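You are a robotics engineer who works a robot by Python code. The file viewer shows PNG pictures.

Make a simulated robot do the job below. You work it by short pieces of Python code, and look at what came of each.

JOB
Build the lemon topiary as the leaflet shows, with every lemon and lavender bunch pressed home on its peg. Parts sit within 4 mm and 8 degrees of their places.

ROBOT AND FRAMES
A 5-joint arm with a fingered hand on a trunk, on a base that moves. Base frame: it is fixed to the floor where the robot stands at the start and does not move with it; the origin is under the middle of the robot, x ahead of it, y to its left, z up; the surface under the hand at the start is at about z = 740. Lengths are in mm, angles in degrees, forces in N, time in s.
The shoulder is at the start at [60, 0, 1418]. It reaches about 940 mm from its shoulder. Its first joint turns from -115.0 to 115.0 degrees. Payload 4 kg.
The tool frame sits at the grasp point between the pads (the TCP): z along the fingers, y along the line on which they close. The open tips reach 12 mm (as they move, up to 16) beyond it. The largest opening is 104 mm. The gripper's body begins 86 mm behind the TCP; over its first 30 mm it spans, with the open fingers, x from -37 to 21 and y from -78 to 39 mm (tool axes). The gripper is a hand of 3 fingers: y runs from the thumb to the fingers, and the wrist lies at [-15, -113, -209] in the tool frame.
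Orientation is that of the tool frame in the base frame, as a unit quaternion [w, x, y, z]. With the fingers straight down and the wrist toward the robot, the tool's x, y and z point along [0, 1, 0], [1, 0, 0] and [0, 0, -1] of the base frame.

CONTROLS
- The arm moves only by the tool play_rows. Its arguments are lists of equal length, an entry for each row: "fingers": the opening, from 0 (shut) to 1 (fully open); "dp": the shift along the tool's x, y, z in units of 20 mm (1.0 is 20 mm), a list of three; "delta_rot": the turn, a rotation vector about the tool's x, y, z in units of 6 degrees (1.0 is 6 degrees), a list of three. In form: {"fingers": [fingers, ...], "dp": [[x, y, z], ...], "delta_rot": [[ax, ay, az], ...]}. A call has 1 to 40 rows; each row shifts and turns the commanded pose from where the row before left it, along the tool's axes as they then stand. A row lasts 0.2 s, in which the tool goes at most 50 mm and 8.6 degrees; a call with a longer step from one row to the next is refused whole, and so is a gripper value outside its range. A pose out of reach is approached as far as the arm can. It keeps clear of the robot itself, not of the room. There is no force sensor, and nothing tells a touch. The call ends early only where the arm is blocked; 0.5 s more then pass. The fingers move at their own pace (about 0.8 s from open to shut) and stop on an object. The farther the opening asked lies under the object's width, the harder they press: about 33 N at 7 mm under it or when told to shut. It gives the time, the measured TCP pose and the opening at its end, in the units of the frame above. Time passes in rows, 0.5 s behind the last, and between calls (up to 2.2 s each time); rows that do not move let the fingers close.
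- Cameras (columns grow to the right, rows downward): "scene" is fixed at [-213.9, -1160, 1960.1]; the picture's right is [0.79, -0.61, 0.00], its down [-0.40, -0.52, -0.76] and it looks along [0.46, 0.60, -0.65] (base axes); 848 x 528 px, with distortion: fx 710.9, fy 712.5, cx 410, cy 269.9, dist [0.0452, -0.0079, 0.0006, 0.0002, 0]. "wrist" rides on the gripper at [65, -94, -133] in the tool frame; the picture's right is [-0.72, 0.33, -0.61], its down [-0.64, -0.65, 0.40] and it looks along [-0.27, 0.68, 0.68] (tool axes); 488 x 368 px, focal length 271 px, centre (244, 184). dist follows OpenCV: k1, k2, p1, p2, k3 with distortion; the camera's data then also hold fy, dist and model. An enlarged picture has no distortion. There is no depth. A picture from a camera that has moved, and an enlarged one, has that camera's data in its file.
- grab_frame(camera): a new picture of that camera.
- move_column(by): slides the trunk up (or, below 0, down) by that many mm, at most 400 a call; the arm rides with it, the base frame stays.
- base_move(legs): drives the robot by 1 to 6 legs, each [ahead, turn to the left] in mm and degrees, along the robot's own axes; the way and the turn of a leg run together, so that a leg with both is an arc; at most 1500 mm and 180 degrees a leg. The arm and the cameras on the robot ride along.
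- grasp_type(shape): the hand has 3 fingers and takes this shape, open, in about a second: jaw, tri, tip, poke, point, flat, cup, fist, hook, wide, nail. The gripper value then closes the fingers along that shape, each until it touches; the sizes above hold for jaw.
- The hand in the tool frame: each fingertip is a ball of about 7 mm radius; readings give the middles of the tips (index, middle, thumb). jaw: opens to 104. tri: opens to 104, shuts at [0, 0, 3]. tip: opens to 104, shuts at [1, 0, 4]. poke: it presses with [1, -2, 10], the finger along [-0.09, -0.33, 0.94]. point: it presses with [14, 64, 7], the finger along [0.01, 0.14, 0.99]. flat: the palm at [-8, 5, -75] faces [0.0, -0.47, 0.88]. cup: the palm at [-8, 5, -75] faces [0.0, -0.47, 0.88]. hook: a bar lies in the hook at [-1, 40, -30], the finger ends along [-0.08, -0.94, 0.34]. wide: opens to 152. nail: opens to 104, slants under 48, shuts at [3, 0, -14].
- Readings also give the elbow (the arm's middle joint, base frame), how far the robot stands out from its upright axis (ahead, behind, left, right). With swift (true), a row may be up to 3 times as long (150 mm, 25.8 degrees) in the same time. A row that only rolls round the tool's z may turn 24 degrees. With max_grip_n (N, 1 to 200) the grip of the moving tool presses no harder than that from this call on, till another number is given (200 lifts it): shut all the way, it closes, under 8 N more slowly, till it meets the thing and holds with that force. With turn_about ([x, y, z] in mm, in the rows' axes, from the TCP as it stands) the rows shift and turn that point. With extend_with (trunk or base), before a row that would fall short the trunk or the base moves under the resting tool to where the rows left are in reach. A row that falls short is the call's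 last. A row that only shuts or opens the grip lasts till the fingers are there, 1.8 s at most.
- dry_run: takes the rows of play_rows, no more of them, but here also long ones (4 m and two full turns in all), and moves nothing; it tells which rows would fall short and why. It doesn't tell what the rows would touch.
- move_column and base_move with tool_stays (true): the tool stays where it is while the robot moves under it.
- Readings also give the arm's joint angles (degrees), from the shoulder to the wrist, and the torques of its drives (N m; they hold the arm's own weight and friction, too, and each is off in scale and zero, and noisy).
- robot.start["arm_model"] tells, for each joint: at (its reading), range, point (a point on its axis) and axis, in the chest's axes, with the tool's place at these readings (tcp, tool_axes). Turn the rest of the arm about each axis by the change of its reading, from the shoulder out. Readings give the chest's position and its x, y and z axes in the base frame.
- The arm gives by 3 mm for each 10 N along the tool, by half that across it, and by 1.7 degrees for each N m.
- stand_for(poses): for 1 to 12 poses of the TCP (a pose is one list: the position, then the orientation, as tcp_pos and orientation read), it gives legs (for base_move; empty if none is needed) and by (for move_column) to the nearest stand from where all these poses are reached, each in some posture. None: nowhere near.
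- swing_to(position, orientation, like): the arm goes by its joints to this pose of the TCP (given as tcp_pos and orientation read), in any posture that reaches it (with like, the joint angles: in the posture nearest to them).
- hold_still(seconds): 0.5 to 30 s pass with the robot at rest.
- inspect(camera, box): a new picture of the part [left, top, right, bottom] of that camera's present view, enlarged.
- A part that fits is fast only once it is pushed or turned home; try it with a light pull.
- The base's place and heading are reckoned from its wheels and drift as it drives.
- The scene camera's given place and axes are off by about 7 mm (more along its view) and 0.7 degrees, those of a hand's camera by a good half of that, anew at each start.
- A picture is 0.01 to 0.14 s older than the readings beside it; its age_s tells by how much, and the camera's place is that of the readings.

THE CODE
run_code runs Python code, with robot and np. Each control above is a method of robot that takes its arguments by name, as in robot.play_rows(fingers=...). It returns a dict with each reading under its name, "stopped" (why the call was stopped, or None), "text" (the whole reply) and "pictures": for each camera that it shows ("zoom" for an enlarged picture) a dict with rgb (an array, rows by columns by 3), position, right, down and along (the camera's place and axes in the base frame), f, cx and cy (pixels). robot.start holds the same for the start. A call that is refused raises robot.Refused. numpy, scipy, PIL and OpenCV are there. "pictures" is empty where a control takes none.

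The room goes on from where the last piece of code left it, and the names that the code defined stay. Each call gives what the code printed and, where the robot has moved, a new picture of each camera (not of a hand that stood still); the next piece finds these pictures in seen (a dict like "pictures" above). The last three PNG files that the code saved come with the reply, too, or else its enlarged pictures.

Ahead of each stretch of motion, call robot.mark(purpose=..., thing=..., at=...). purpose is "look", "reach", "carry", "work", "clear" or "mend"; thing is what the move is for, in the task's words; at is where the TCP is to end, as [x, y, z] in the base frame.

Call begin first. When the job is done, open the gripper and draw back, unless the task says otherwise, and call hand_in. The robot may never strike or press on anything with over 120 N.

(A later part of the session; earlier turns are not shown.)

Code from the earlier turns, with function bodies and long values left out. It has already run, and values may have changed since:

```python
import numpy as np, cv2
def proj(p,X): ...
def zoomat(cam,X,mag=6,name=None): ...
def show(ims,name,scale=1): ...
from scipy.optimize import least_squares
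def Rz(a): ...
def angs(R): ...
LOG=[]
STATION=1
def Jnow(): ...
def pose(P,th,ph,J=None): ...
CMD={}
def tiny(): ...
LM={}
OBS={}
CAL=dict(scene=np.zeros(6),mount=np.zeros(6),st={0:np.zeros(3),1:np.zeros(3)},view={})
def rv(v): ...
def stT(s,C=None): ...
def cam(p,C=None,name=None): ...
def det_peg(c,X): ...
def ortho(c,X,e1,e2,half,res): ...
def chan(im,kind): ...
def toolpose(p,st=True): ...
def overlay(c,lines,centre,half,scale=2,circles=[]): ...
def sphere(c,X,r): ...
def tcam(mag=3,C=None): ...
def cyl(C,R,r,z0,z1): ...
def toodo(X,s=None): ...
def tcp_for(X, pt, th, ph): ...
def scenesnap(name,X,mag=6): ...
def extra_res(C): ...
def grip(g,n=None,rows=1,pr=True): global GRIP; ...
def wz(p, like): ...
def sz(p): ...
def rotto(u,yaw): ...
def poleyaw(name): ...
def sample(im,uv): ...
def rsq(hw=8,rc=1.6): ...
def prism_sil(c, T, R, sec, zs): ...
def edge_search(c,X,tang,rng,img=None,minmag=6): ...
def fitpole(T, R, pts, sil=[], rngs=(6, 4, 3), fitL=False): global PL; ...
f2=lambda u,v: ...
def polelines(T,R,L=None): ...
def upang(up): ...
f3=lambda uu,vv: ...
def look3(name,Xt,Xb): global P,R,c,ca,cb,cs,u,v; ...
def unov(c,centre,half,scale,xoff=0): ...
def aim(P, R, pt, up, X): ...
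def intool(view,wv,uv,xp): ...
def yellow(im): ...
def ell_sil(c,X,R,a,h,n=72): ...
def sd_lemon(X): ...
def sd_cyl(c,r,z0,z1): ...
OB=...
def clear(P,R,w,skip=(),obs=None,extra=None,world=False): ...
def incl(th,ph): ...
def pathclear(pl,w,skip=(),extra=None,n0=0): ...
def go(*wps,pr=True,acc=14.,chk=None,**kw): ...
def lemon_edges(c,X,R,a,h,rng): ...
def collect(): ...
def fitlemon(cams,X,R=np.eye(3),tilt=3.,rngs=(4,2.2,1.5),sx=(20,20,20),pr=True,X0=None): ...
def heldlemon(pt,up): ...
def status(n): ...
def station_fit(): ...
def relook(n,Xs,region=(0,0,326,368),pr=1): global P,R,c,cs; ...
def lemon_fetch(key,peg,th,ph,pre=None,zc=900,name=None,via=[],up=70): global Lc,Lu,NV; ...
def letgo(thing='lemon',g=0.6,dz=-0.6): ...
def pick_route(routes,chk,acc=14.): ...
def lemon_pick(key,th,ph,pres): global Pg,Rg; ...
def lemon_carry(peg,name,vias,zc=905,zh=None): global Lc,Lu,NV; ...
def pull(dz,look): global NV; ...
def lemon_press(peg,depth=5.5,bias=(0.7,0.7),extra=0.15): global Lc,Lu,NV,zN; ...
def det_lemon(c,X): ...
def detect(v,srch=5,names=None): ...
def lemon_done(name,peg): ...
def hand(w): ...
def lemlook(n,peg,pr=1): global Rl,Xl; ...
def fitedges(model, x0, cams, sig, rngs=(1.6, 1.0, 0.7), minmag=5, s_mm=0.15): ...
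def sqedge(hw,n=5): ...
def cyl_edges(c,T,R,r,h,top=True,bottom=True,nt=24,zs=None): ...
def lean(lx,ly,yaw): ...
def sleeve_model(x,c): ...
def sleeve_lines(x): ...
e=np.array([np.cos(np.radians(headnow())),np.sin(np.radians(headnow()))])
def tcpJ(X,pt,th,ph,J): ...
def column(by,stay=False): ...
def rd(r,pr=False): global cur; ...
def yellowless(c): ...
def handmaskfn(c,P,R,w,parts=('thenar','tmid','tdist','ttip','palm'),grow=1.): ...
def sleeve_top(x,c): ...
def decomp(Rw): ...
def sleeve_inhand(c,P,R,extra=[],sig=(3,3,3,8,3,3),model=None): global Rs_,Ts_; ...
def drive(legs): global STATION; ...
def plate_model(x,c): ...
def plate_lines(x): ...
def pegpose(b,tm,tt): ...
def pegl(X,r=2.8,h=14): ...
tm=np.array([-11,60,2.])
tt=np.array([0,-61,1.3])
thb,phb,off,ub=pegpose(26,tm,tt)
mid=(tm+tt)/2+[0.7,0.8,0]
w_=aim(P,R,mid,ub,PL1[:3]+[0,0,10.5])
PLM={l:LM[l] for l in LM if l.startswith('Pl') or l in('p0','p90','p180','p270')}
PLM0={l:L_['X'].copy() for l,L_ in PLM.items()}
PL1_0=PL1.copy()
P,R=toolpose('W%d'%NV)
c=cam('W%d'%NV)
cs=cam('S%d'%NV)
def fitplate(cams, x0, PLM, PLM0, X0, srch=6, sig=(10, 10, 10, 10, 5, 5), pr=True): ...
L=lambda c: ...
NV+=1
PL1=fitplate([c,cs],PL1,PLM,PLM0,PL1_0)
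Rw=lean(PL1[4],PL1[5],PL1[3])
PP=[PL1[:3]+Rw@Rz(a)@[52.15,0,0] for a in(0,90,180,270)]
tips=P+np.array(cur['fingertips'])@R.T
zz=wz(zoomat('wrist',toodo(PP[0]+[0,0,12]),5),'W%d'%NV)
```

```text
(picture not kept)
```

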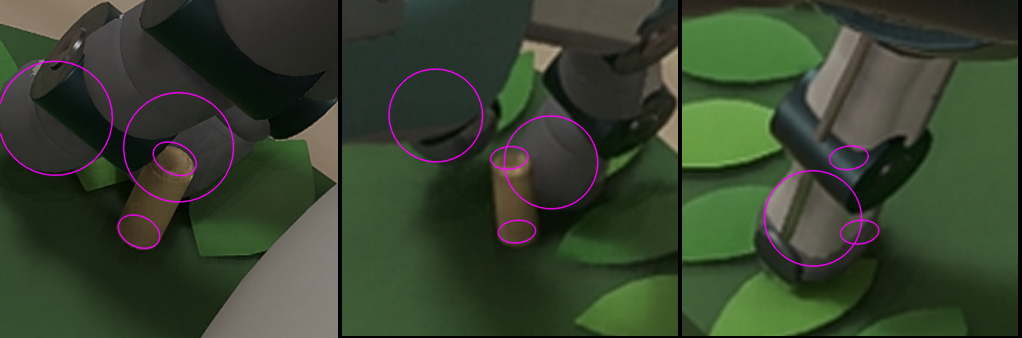

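```python
tm=np.array([-11,61,2.3]);tt=np.array([0,-58.4,1.5]);Rs,ts=stT(STATION);psi_now=angs(R)[0]
bs=np.arange(24,34,.1);offs=np.array([pegpose(b,tm,tt)[2] for b in bs]);b=bs[np.argmin(np.abs(psi_now+0.15+offs-PL1[3]-0.1))];print(b)
thb,phb,off,ub=pegpose(b,tm,tt);mid=(tm+tt)/2+[0.2,0.7,0]
w_=aim(P,R,mid,ub,PL1[:3]+[0,0,9.3]);print(w_['P']-CMD['P'],w_['th']-CMD['th'],w_['ph']-CMD['ph'])
robot.mark(purpose='mend',thing='big plate',at=w_['P'].tolist())
grip(0.80)
go(dict(w_,v=5),acc=6)
grip(0.715,12,rows=3)
def platelook(tipz=True):
    global PL1,Rw,PP,tips,NV
    NV+=1;relook(NV,PL1[:3],region=(0,0,488,368))
    PL1=fitplate([c,cs],PL1,PLM,PLM0,PL1_0);Rw=lean(PL1[4],PL1[5],PL1[3]);PP=[PL1[:3]+Rw@Rz(a)@[52.15,0,0] for a in(0,90,180,270)]
    tips=P+np.array(cur['fingertips'])@R.T;print((tips-PL1[:3])@Rw,(P+np.array([tm,tt])@R.T-PL1[:3])@Rw)
platelook();tiny()
```

```text
28.000000000000057
[0.11 1.36 0.06] -1.021288880037794 2.543465258810919
t 175.0 grip 123.3 [[5.3, 66.5, -1.7], [-10.9, 67.6, -1.7], [1.2, -68.5, -2.5]] None
t 176.1 rows 4 P [467.9  218.64 788.92] err [-1.37 -0.02 -0.96] ang [33.24 43.08 39.15] aerr [ 0.11  0.2  -0.11] grip 122.6 tq [-1.25, -18.11, -3.55, -0.93, 0.05] 
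t 177.8 grip 95.7 [[5.2, 56.2, 2.5], [-9.8, 60.9, 2.3], [1.0, -60.4, 0.4]] None
W50 11 marks; view [ 0.2   0.16 -0.21  0.04  0.02  0.02] hand-cmd [-0.58 -1.72  1.33]
plate [471.21 212.61 778.07  -1.75   0.47  -0.39] sd [0.2  0.18 0.32 0.16 0.25 0.22] [9, 9] res 0.33
[[ 52.75  13.49  16.53]
 [ 58.88   0.49  10.17]
 [-62.91  -0.41   9.64]] [[ 59.1   -0.57   9.63]
 [-60.8   -0.64   8.33]]
at 178 s; pictures: scene, wrist, t.png
```

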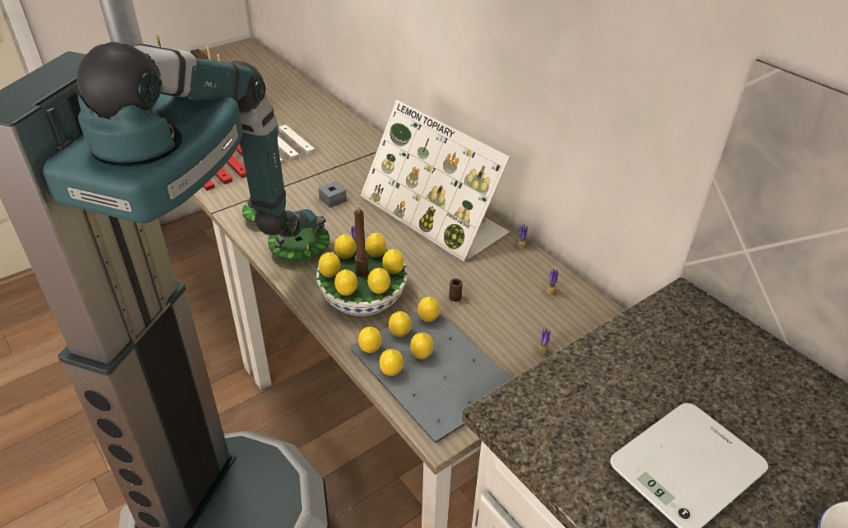

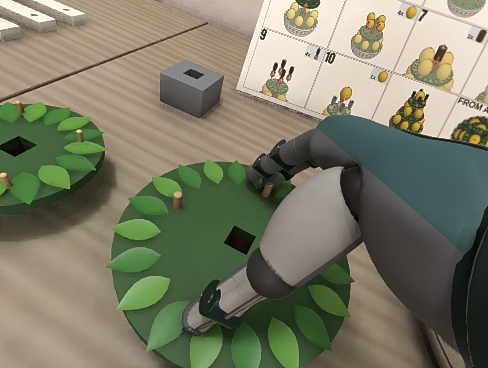

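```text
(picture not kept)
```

```python
robot.mark(purpose='carry',thing='big plate',at=(CMD['P']+[0,0,10]).tolist())
Tb=R.T@(PL1[:3]-P);Rb=R.T@Rw;print(Tb,Rb[:,2])
grip(0.715,rows=2)
go(dict(d=(0,0,10),v=4),acc=4);print(cur['fingertips'])
PL1[2]+=10;platelook();print(R.T@(PL1[:3]-P),R.T@Rw[:,2])
show([cs['rgb'][60:460,150:700]],'z1.png')
```

```text
[-9.13  1.67 10.17] [ 0.45  0.06 -0.89]
t 178.3 grip 98.3 [[5.5, 58.3, 3.2], [-9.8, 60.9, 2.3], [0.2, -60.4, 0.9]] None
t 179.4 rows 3 P [467.4  217.09 799.48] err [-1.88 -1.57 -0.39] ang [33.07 42.95 39.06] aerr [-0.17  0.06 -0.2 ] grip 97.5 tq [-1.35, -18.08, -3.54, -0.78, 0.09] 
[[5.8, 55.1, 4.0], [-10.7, 55.8, 3.8], [-0.6, -57.1, 1.3]]
W51 11 marks; view [-0.26  0.17  0.07  0.03 -0.    0.  ] hand-cmd [-1.84 -1.06 -0.56]
plate [468.77 213.55 777.99 -10.39   0.11  -0.09] sd [0.2  0.19 0.3  0.29 0.27 0.49] [8, 2] res 0.76
[[ 50.09  22.15  22.91]
 [ 54.45   8.03  15.53]
 [-57.46 -10.11  17.32]] [[ 59.67   8.27  16.96]
 [-58.87  -9.8   17.36]]
[-12.65   0.31  17.5 ] [ 0.46  0.04 -0.89]
at 179 s; pictures: scene, wrist, t.png, z1.png
```

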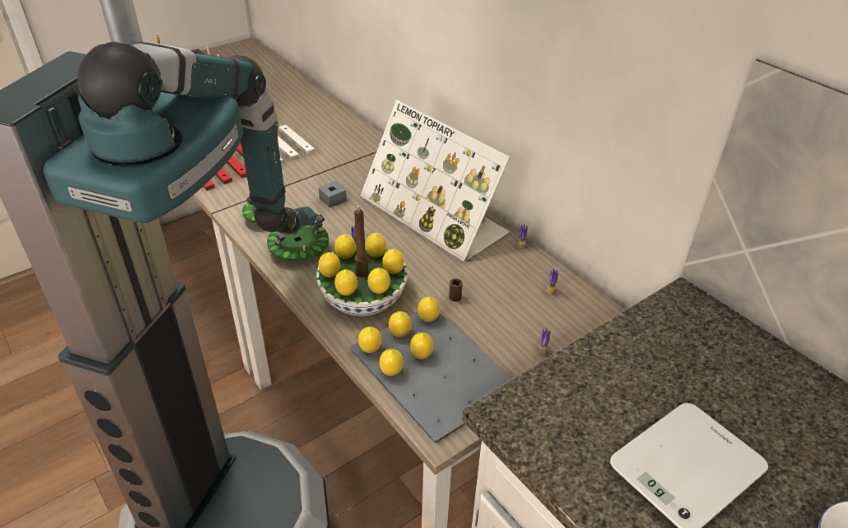

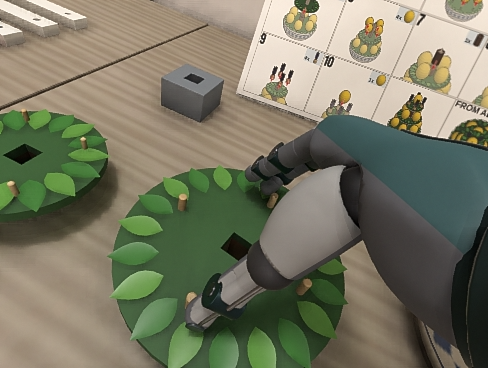

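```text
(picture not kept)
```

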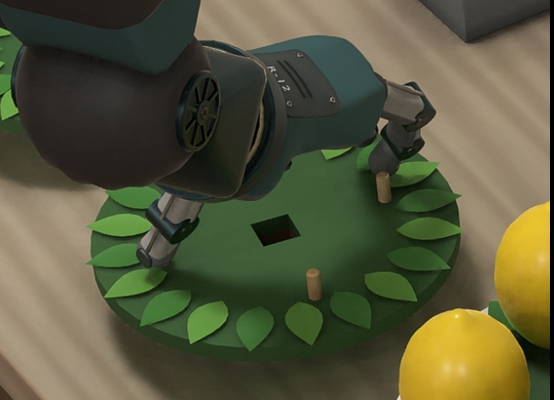

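```python
PL1=fitplate([c,cs],PL1,PLM,PLM0,PL1_0);Rw=lean(PL1[4],PL1[5],PL1[3])
thb,phb,off,ub=pegpose(28,tm,tt);mid=(tm+tt)/2+[0.2,-0.3,0]
for d in range(-140,0,1):
    Pq,Rq_=tcpJ(toodo(PL1[:3]+[0,0,9.5]),mid,thb,phb,Jnow()+d*e)
    if angs(Rq_)[0]+off+CAL['st'][STATION][2]>PL1[3]: break
print(d,off)
robot.mark(purpose='mend',thing='big plate',at=(CMD['P']+[0,0,22]).tolist())
go(dict(d=(0,0,22),g=0.83,v=10),acc=8)
drive([[d,0]])
Pg,Rg=tcp_for(PL1[:3]+[0,0,9.5],mid,thb,phb);print(Pg,angs(Rg)[0]+off)
robot.mark(purpose='mend',thing='big plate',at=Pg.tolist())
go(dict(P=Pg+[1,1,30],th=thb,ph=phb,b=14,v=25),dict(P=Pg+[1,1,8],v=10));print(cur['fingertips'])
platelook();tiny()
```

```text
plate [469.03 213.47 777.65 -10.24  -0.18  -0.11] sd [0.16 0.15 0.29 0.14 0.24 0.22] [11, 10] res 0.39
-76 -34.83214970313764
t 180.5 rows 3 P [469.13 218.21 820.53] err [-0.15 -0.45 -1.35] ang [33.07 42.99 39.03] aerr [-0.18  0.11 -0.23] grip 126.3 tq [-1.35, -18.64, -2.89, -0.9, 0.09] 
t 181.6 chest [-13.0, 21.7, 1467.3] -56.58 cmd [426.99 280.36 821.95] [33.09 43.01 39.16] 126.3
[468.25 218.34 791.25] -9.81901224357366
t 183.3 rows 6 P [469.49 219.77 798.59] err [ 0.24  0.42 -0.66] ang [24.81 42.63 38.87] aerr [-0.25  0.07 -0.33] grip 126.3 tq [-1.09, -18.41, -2.97, -0.92, 0.05] 
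[[6.6, 71.0, -3.8], [-11.0, 69.8, -3.1], [0.0, -69.6, -3.6]]
W52 13 marks; view [-0.    0.    0.02  0.02 -0.01 -0.  ] hand-cmd [ 0.56  0.9  -0.07]
plate [468.87 213.37 778.17 -10.15   0.05  -0.53] sd [0.19 0.15 0.31 0.16 0.22 0.25] [10, 10] res 0.24
[[ 69.07  15.88  31.06]
 [ 69.59   0.52  22.38]
 [-70.22  -1.46  20.51]] [[ 60.88   2.26  17.11]
 [-59.02   1.8   16.56]]
at 183 s; pictures: scene, wrist, t.png
```

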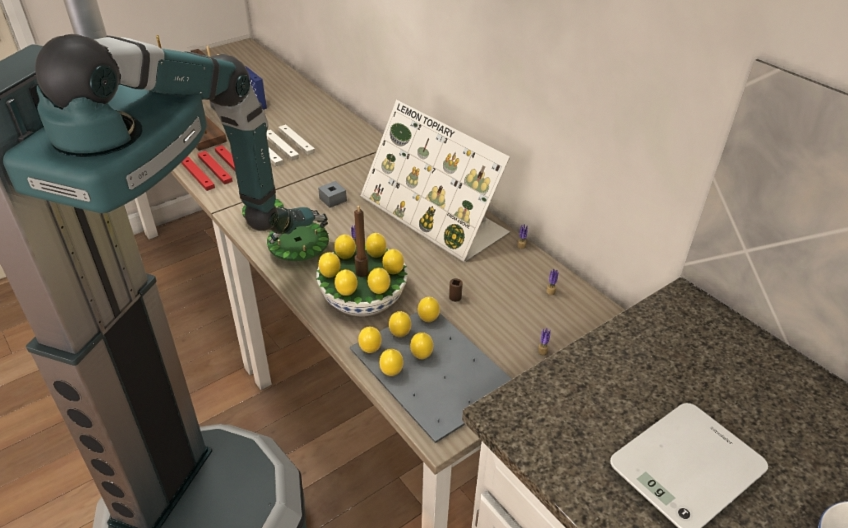

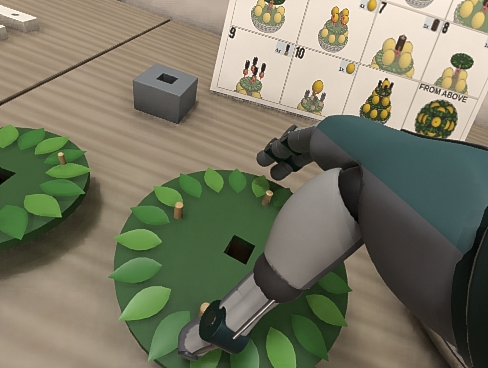

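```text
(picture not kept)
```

```python
thb,phb,off,ub=pegpose(28.8,tm,tt);mid=(tm+tt)/2+[0,-0.3,0]
w_=aim(P,R,mid,ub,PL1[:3]+[0,0,9.0]);w_['P']=w_['P']+[0,-0.3,0];print(w_['P']-CMD['P'])
robot.mark(purpose='mend',thing='big plate',at=w_['P'].tolist())
go(dict(w_,v=5),acc=6)
platelook();tiny()
```

```text
[-0.92 -2.07 -7.77]
t 184.2 rows 2 P [468.37 218.3  791.32] err [ 0.04  1.02 -0.16] ang [24.6  41.94 40.28] aerr [-0.   -0.16 -0.1 ] grip 126.3 tq [-0.61, -18.52, -2.98, -0.78, 0.02] 
W53 13 marks; view [ 0.1  -0.2  -0.35  0.13  0.04 -0.03] hand-cmd [0.75 1.55 0.05]
plate [469.14 213.65 777.85 -10.28  -0.15  -0.49] sd [0.21 0.16 0.34 0.16 0.26 0.26] [10, 8] res 0.32
[[ 68.87  12.21  23.6 ]
 [ 69.04  -2.96  14.57]
 [-70.78  -2.13  13.4 ]] [[ 60.34  -0.93   9.39]
 [-59.55   1.     9.47]]
at 184 s; pictures: scene, wrist, t.png
```

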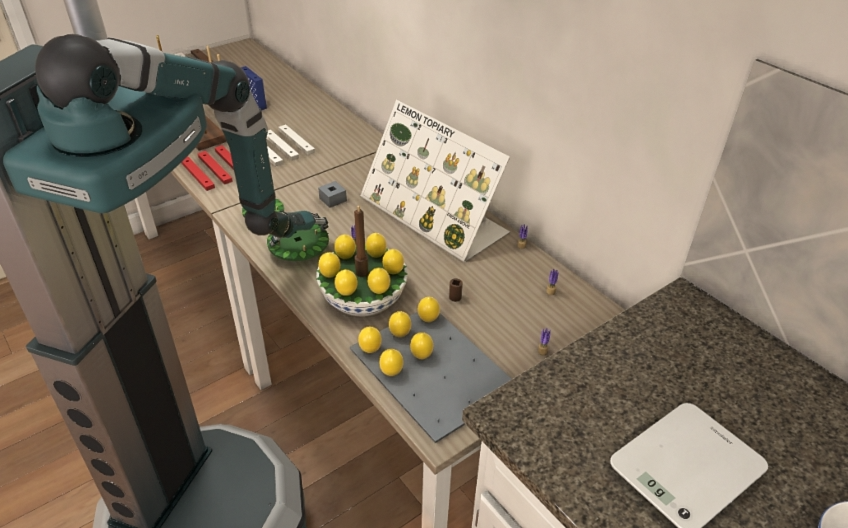

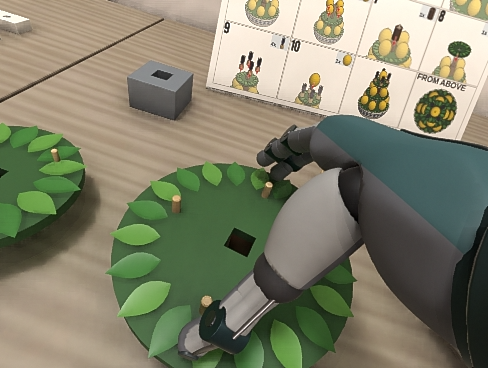

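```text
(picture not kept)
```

```python
robot.mark(purpose='mend',thing='big plate',at=CMD['P'].tolist())
grip(0.58,12,rows=2)
r=rd(robot.hold_still(seconds=1.0));print(cur['grip_width'],cur['fingertips'])
platelook();tiny()
```

```text
t 185.7 grip 91.0 [[6.7, 38.1, 5.1], [-10.9, 60.6, 3.3], [0.2, -57.4, 1.9]] None
91.9 [[6.7, 38.1, 5.1], [-10.9, 60.6, 3.3], [-1.0, -55.4, 3.6]]
W54 13 marks; view [ 0.23 -0.17  0.01 -0.07 -0.04  0.01] hand-cmd [-0.44 -0.64  1.34]
plate [469.93 214.38 778.22 -12.54   0.23  -0.59] sd [0.2  0.14 0.32 0.14 0.29 0.23] [10, 8] res 0.40
[[ 34.24  12.61  15.38]
 [ 58.66  -1.32   9.96]
 [-57.7   -4.49   7.82]] [[ 59.06  -1.84  10.81]
 [-60.8   -4.92   9.97]]
at 187 s; pictures: scene, wrist, t.png
```

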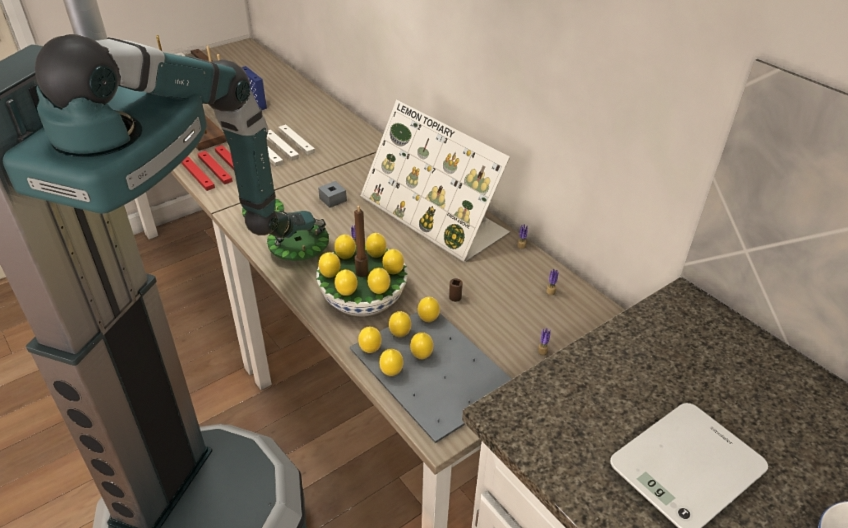

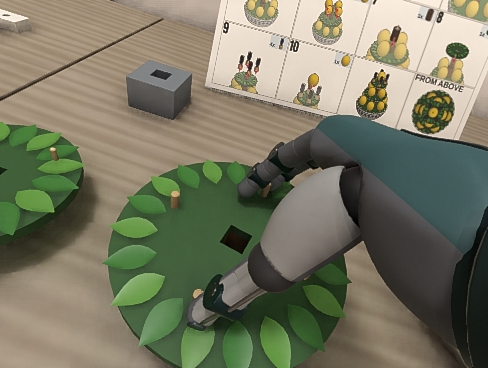

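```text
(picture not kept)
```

```python
for l in LOG[-14:]: print(l['t'],l['joint torques'],l['fingertips'][1:])
zz=wz(zoomat('wrist',toodo(PP[2]+[0,0,8]),4),'W%d'%NV)
show([zz['rgb'],overlay(cs,[sphere(cs,t,7) for t in tips],PP[2]+[0,0,14],61,3),overlay(cam('S53'),[],PP[2]+[0,0,14],61,3),overlay(cs,[],PP[0]+[0,0,14],61,3)],'z1.png')
```

```text
171.1 [-1.16, -17.97, 0.84, -3.19, 0.08, -0.86, 0.04] [[-11.7, 67.1, -1.4], [0.4, -66.7, -2.5]]
171.8 [-0.98, -18.01, 0.87, -3.5, 0.09, -0.85, 0.06] [[-11.7, 67.1, -1.4], [-0.3, -68.1, -2.7]]
173.5 [-1.25, -16.3, 0.9, -3.22, 0.06, -0.31, 0.08] [[-10.5, 61.0, 2.5], [-0.2, -58.4, 1.5]]
175.0 [-1.08, -18.23, 0.81, -3.19, 0.09, -0.86, 0.07] [[-10.9, 67.6, -1.7], [1.2, -68.5, -2.5]]
176.1 [-1.25, -18.11, 0.83, -3.55, 0.08, -0.93, 0.05] [[-10.9, 67.6, -1.7], [-0.1, -68.4, -3.9]]
177.8 [-0.48, -14.97, 0.79, -2.64, 0.08, 0.01, -0.01] [[-9.8, 60.9, 2.3], [1.0, -60.4, 0.4]]
178.3 [-0.87, -15.34, 0.93, -2.36, 0.1, 0.06, 0.03] [[-9.8, 60.9, 2.3], [0.2, -60.4, 0.9]]
179.4 [-1.35, -18.08, 0.86, -3.54, 0.08, -0.78, 0.09] [[-10.7, 55.8, 3.8], [-0.6, -57.1, 1.3]]
180.5 [-1.35, -18.64, 0.76, -2.89, 0.09, -0.9, 0.09] [[-11.0, 69.8, -3.1], [0.0, -69.6, -3.6]]
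181.6 [-2.29, -18.75, 0.99, -2.84, 0.08, -0.84, 0.09] [[-11.0, 69.8, -3.1], [0.0, -69.6, -3.6]]
183.3 [-1.09, -18.41, 0.97, -2.97, 0.06, -0.92, 0.05] [[-11.0, 69.8, -3.1], [0.0, -69.6, -3.6]]
184.2 [-0.61, -18.52, 0.78, -2.98, 0.07, -0.78, 0.02] [[-11.0, 69.8, -3.1], [0.0, -69.6, -3.6]]
185.7 [-1.17, -17.84, 0.83, -3.77, 0.09, -0.74, 0.09] [[-10.9, 60.6, 3.3], [0.2, -57.4, 1.9]]
186.7 [-2.01, -18.38, 0.95, -3.64, 0.09, -0.63, 0.16] [[-10.9, 60.6, 3.3], [-1.0, -55.4, 3.6]]
at 187 s; pictures: z1.png
```

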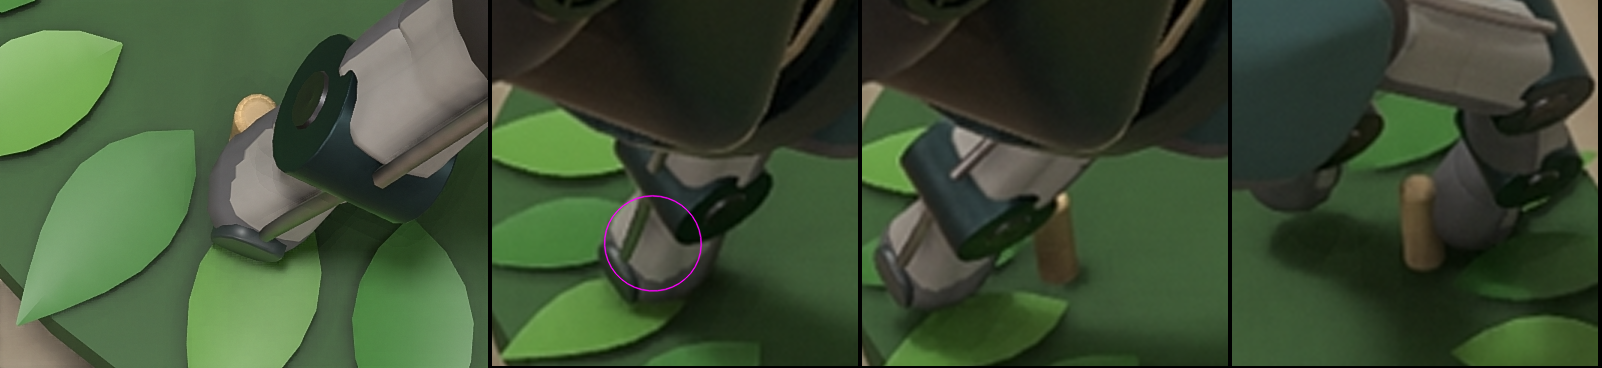

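```python
robot.mark(purpose='mend',thing='big plate',at=(CMD['P']+[0,1,2]).tolist())
grip(0.80)
platelook()
def pegaim(lat_m,h_m,lat_t,h_t):
    # hand pose that puts middle finger and thumb at these places by the far and near pegs
    Xm=PL1[:3]+Rz(PL1[3])@[59.7,lat_m,h_m];Xt=PL1[:3]+Rz(PL1[3])@[-59.7,lat_t,h_t]
    a=angs(R);P1,R1=pose(toodo(P),a[1],a[2]);Rs,ts=stT(STATION);dpsi=a[0]-angs(R1)[0]
    def f(x):
        Pq,Rq_=pose(x[:3],x[3],x[4]);Rq_=Rz(dpsi)@Rq_;Pw=Rs@Pq+ts
        return np.r_[Pw+Rq_@tm-Xm,Pw+Rq_@tt-Xt]
    x=least_squares(f,np.r_[toodo(P),a[1:]]).x
    return dict(P=CMD['P']+x[:3]-toodo(P),th=CMD['th']+x[3]-a[1],ph=CMD['ph']+x[4]-a[2])
w_=pegaim(0,10.2,2.3,12.6);print(w_['P']-CMD['P'],w_['th']-CMD['th'],w_['ph']-CMD['ph'])
go(dict(w_,v=5),acc=6)
platelook();tiny()
```

```text
t 188.4 grip 121.7 [[5.8, 66.3, -1.8], [-10.6, 68.2, -0.8], [0.5, -68.0, -3.0]] None
W55 13 marks; view [-0.23  0.15 -0.43 -0.01  0.03 -0.01] hand-cmd [0.55 0.4  0.29]
plate [465.66 214.32 777.49 -21.52  -0.66  -0.02] sd [0.16 0.08 0.2  0.11 0.24 0.25] [11, 5] res 0.45
[[ 64.62  23.98  21.09]
 [ 70.35  11.1   12.43]
 [-63.69 -15.51  14.57]] [[ 63.21  10.38   9.25]
 [-54.71 -11.35  10.74]]
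[-2.98  1.58  2.44] -12.769356763453835 19.702857122642655
t 194.3 rows 27 P [465.16 218.94 793.85] err [-0.2   0.08 -0.07] ang [24.49 29.24 60.12] aerr [ 0.02 -0.09  0.03] grip 121.9 tq [-1.3, -16.73, -3.09, -1.02, 0.0] 
W56 14 marks; view [ 0.34 -0.21  0.07 -0.    0.11 -0.02] hand-cmd [ 0.17 -0.05  0.14]
plate [466.37 214.84 776.81 -21.83  -0.41   0.74] sd [0.34 0.28 0.43 0.2  0.27 0.26] [10, 2] res 0.47
[[ 63.85   6.74  25.58]
 [ 66.67  -2.99  12.49]
 [-69.8   -3.19  16.25]] [[ 59.49  -1.16   9.9 ]
 [-60.34   0.67  13.95]]
at 194 s; pictures: scene, wrist, t.png
```

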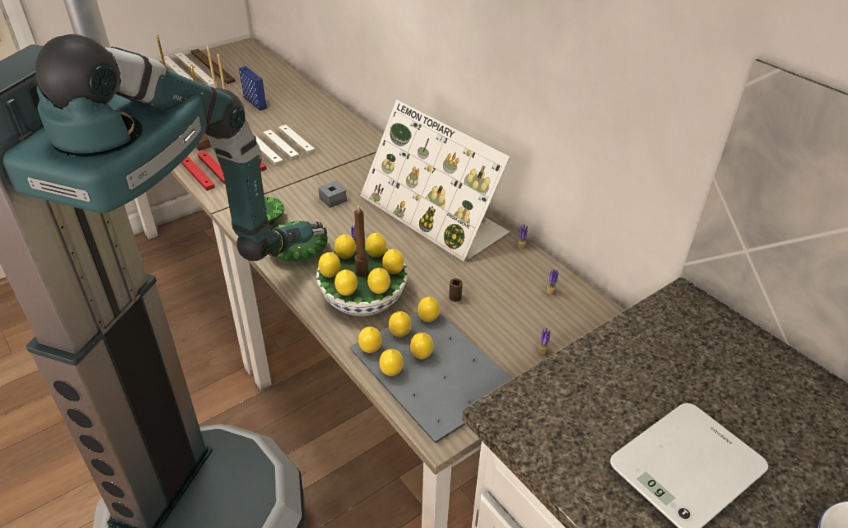

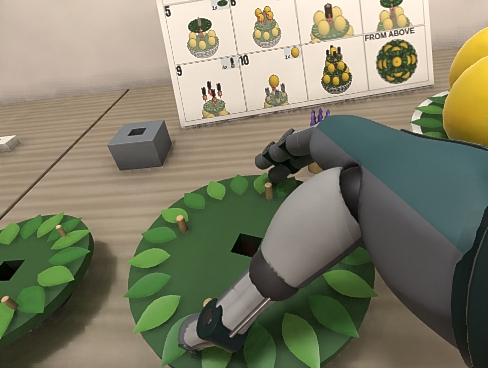

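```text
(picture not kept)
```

```python
PL1[:4]=[466.0,214.5,777.6,-21.6];PL1[4:6]=0
def pegsolve(lat_m,h_m,lat_t,h_t,J):
    Xm=toodo(PL1[:3]+Rz(PL1[3])@[59.7,lat_m,h_m]);Xt=toodo(PL1[:3]+Rz(PL1[3])@[-59.7,lat_t,h_t])
    def f(x):
        Pq,Rq_=pose(x[:3],x[3],x[4],J);return np.r_[Pq+Rq_@tm-Xm,Pq+Rq_@tt-Xt]
    x=least_squares(f,np.r_[Xm/2+Xt/2,42,39]).x;Rq_=pose(x[:3],x[3],x[4],J)[1]
    return x,np.degrees(np.arcsin(Rq_[2,0])),angs(Rq_)[0]
for d in(-70,-85,-100,-115,-130): print(d,*pegsolve(0,10.5,1.4,13.5,Jnow()+d*e))
```

```text
-70 [466.47 220.31 794.16  40.49  46.04] 33.18750776617701 17.206510402803605
-85 [466.53 220.48 794.02  41.91  43.68] 30.93102763095318 15.711734383582863
-100 [466.59 220.62 793.89  43.16  41.43] 28.861009262060797 14.242190131404524
-115 [466.64 220.76 793.76  44.28  39.27] 26.950605094730474 12.7990030769004
-130 [466.68 220.87 793.63  45.28  37.2 ] 25.178575233334506 11.38315612978605
at 194 s; pictures: none, as the robot has not moved
```

```python
import inspect as _ins
from PIL import Image
p=robot.grab_frame(camera='scene');Image.fromarray(p['pictures']['scene']['rgb']).save('s.png')
p=robot.grab_frame(camera='wrist');Image.fromarray(p['pictures']['wrist']['rgb']).resize((976,736)).save('w.png')
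print(p['text'][:3000])
print(list(OB.keys()))
```

```text
taken
['table', 'bowl', 'pole', 'polepeg', 'tray', 'counter', 'leaflet', 'wall', 'lem00', 'lem01', 'lem10', 'lem11', 'lem20', 'on208', 'on148', 'on88', 'on268', 'on328', 'on28', 'sl1', 'lv1', 'lv2', 'lv3', 'lv4', 'sleeveA', 'plate1', 'plate2']
at 194 s; pictures: s.png, w.png
```

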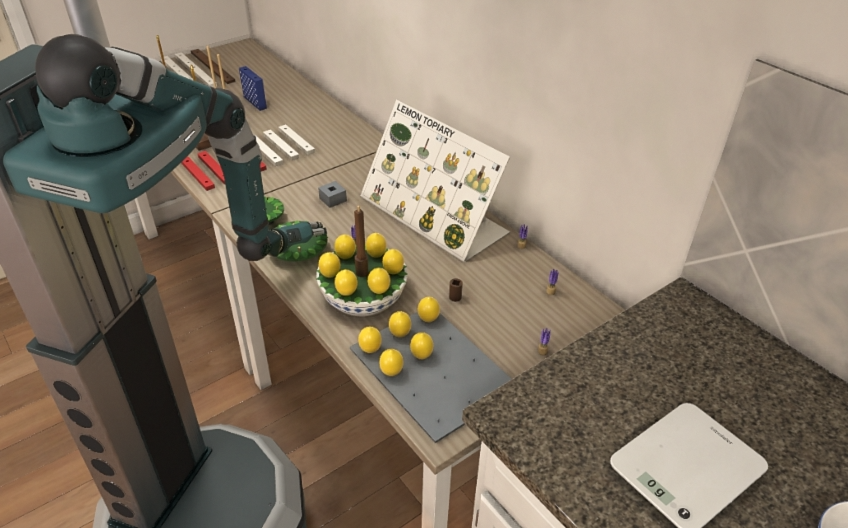

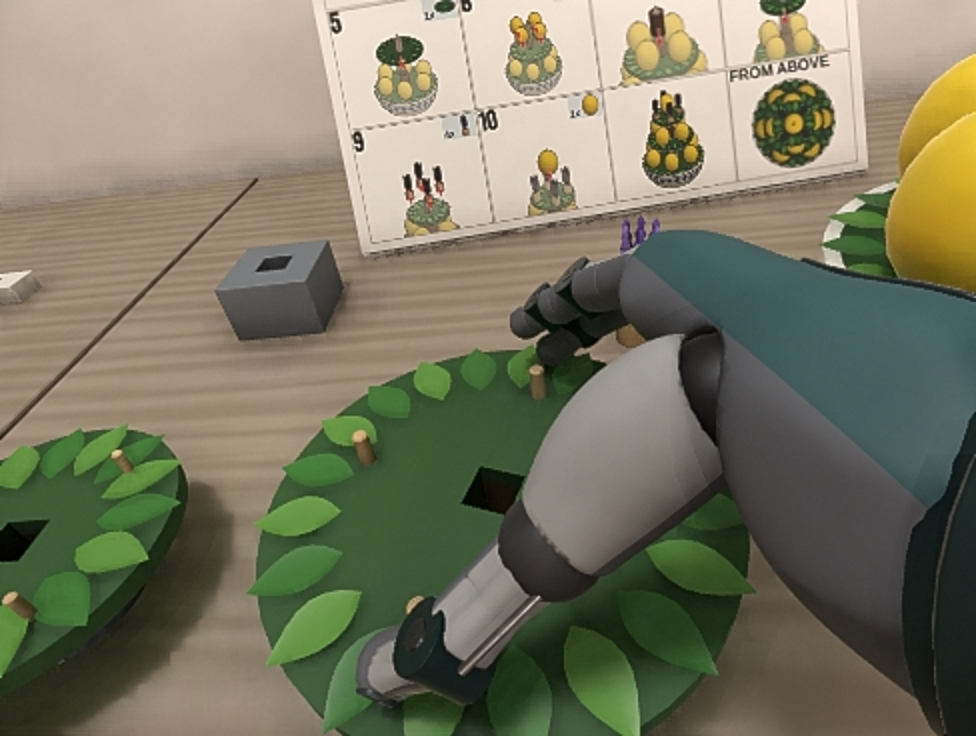

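```python
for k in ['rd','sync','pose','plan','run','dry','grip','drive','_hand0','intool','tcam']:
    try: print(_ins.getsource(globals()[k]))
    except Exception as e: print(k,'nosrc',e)
print(cur['fingertips'],cur['grip_width'],tm,tt)
ct=tcam(3)
cw=cam('W56')
def toolov(name,pts,centre,half,scale):
    cw=cam(name);P,R=toolpose(name)
    return overlay(cw,[P+np.array(l,float)@R.T for l in pts],P+R@np.array(centre,float),half,scale)
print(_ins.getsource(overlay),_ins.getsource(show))
```

```text
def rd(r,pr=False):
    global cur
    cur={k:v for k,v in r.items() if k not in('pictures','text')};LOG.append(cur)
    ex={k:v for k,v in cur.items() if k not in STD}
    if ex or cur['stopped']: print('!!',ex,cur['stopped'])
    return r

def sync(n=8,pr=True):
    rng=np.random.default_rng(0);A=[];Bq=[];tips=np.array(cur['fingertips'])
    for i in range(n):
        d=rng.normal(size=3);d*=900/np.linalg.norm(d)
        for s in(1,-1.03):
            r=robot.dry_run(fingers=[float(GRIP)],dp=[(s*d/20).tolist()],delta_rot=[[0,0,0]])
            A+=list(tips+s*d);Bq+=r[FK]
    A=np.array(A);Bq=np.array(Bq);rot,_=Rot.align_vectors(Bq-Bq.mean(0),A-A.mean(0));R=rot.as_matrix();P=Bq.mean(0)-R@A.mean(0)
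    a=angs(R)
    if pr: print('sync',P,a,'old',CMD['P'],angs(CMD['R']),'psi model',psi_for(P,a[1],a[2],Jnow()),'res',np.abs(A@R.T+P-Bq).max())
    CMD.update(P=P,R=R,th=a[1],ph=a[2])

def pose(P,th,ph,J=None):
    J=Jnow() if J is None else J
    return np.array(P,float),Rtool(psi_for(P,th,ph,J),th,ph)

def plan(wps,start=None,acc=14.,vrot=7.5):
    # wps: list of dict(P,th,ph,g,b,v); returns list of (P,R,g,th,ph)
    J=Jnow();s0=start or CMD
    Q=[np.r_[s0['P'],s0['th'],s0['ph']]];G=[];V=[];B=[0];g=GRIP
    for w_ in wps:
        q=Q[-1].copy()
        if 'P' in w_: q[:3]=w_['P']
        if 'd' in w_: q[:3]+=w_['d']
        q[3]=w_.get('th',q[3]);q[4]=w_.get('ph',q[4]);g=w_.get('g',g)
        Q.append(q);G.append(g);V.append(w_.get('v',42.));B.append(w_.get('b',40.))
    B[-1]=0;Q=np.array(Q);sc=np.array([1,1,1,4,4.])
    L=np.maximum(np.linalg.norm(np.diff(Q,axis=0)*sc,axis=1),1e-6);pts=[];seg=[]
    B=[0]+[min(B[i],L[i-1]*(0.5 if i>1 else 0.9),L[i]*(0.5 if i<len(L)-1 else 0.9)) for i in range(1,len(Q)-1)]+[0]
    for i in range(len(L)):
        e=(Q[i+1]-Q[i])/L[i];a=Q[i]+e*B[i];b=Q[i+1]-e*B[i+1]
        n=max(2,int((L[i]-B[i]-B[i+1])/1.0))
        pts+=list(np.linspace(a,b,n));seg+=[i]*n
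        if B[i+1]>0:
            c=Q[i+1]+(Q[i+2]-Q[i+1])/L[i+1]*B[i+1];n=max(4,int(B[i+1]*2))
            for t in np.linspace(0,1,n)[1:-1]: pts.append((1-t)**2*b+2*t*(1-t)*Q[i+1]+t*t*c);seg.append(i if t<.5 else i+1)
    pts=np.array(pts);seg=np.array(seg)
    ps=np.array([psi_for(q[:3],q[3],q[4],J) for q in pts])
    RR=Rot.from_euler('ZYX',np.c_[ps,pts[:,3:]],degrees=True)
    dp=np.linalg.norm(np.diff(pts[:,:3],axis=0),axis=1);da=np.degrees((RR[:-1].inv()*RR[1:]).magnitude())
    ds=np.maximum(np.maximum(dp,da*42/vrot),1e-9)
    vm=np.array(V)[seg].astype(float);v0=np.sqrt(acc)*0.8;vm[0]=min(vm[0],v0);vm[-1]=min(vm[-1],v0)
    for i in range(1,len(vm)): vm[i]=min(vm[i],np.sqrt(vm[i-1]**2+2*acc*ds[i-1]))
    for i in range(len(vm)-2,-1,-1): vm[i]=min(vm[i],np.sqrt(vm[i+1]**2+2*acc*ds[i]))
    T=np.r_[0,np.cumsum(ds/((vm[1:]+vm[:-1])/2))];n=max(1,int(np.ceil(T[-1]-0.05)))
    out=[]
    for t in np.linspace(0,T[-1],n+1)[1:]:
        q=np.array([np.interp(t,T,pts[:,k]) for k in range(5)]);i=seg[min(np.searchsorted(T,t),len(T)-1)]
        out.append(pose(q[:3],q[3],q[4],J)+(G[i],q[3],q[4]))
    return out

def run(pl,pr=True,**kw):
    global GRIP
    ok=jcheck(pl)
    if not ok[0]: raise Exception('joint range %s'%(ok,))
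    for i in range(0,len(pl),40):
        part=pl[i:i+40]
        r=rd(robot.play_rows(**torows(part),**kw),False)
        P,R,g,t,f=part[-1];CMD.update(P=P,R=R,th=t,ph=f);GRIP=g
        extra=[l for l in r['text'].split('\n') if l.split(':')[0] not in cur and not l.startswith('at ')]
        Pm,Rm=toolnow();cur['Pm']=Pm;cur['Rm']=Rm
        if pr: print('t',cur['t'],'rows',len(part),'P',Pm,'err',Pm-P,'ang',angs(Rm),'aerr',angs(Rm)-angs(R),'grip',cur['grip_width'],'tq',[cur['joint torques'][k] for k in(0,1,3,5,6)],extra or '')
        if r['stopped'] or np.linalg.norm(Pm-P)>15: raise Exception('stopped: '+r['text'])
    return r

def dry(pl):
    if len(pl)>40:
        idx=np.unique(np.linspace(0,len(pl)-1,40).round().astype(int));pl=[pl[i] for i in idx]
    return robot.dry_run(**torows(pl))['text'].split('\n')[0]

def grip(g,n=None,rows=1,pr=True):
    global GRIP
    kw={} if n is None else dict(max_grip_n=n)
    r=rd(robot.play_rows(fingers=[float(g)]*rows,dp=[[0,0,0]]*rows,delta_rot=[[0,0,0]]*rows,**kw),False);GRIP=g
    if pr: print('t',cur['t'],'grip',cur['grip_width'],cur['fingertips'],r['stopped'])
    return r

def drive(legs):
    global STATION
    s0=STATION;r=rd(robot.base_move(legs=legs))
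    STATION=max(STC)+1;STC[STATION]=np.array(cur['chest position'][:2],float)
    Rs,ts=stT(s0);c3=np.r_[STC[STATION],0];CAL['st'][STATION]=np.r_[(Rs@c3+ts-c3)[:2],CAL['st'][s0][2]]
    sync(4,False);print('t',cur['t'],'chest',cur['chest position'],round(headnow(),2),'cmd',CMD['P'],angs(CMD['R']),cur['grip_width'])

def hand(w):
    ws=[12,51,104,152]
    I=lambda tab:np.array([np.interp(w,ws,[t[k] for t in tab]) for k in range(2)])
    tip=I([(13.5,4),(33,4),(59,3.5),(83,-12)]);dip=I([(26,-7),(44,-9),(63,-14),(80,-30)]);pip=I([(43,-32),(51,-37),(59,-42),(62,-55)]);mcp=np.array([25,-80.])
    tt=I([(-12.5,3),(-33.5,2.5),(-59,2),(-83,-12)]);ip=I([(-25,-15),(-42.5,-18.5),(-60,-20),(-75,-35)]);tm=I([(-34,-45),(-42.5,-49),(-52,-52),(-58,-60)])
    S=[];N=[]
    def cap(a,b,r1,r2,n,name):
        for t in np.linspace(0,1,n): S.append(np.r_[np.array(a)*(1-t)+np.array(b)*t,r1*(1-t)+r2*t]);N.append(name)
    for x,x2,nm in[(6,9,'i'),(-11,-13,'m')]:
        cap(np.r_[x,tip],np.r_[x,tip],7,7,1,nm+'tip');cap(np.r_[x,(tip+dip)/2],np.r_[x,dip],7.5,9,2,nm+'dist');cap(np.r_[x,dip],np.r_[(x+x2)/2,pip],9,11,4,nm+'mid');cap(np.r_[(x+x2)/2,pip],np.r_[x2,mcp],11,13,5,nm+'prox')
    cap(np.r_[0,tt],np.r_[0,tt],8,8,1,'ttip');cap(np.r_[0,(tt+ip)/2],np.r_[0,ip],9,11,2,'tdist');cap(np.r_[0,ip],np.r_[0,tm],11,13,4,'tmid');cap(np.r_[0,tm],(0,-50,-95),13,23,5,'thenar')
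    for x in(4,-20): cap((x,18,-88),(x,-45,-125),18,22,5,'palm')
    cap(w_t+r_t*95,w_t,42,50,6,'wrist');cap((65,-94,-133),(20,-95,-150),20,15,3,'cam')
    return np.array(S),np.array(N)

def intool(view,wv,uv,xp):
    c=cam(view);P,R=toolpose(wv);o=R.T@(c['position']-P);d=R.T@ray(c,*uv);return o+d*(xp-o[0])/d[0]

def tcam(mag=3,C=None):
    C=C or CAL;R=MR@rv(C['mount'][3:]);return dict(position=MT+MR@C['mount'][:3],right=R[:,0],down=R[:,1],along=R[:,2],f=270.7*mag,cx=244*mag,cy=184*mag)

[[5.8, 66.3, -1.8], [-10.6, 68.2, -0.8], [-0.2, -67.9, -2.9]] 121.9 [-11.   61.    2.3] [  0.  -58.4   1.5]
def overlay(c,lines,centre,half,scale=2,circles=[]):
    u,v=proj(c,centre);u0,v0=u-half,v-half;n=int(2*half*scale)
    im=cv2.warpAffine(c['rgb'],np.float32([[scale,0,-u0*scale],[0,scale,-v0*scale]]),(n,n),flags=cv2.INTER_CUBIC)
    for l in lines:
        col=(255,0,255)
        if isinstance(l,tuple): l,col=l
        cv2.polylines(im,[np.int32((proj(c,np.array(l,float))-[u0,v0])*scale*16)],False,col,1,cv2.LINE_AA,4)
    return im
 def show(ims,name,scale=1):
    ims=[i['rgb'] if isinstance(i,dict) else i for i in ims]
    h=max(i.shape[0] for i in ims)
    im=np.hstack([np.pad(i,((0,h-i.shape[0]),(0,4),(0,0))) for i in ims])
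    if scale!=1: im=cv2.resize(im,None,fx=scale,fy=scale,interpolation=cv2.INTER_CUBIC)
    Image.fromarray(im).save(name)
at 194 s; pictures: none, as the robot has not moved
```

```python
cw=cam('W56');P,R=toolpose('W56')
def grid(x,ys,zs):
    return [[(x,y,zs[0]),(x,y,zs[-1])] for y in ys]+[[(x,ys[0],z),(x,ys[-1],z)] for z in zs]
a=toolov('W56',grid(0,np.arange(-80,-39,10),np.arange(-60,11,10)),(0,-62,-25),220,2)
b=toolov('W56',grid(6,np.arange(30,81,10),np.arange(-60,11,10)),(0,55,-25),130,3.4)
show([a,b],'a.png')
a=toolov('W56',[],(0,-62,-25),220,2)
b=toolov('W56',[],(0,55,-25),130,3.4)
show([a,b],'b.png')
cs=cam('S56');show([cs],'c.png')
```

```text
at 194 s; pictures: a.png, b.png, c.png
```

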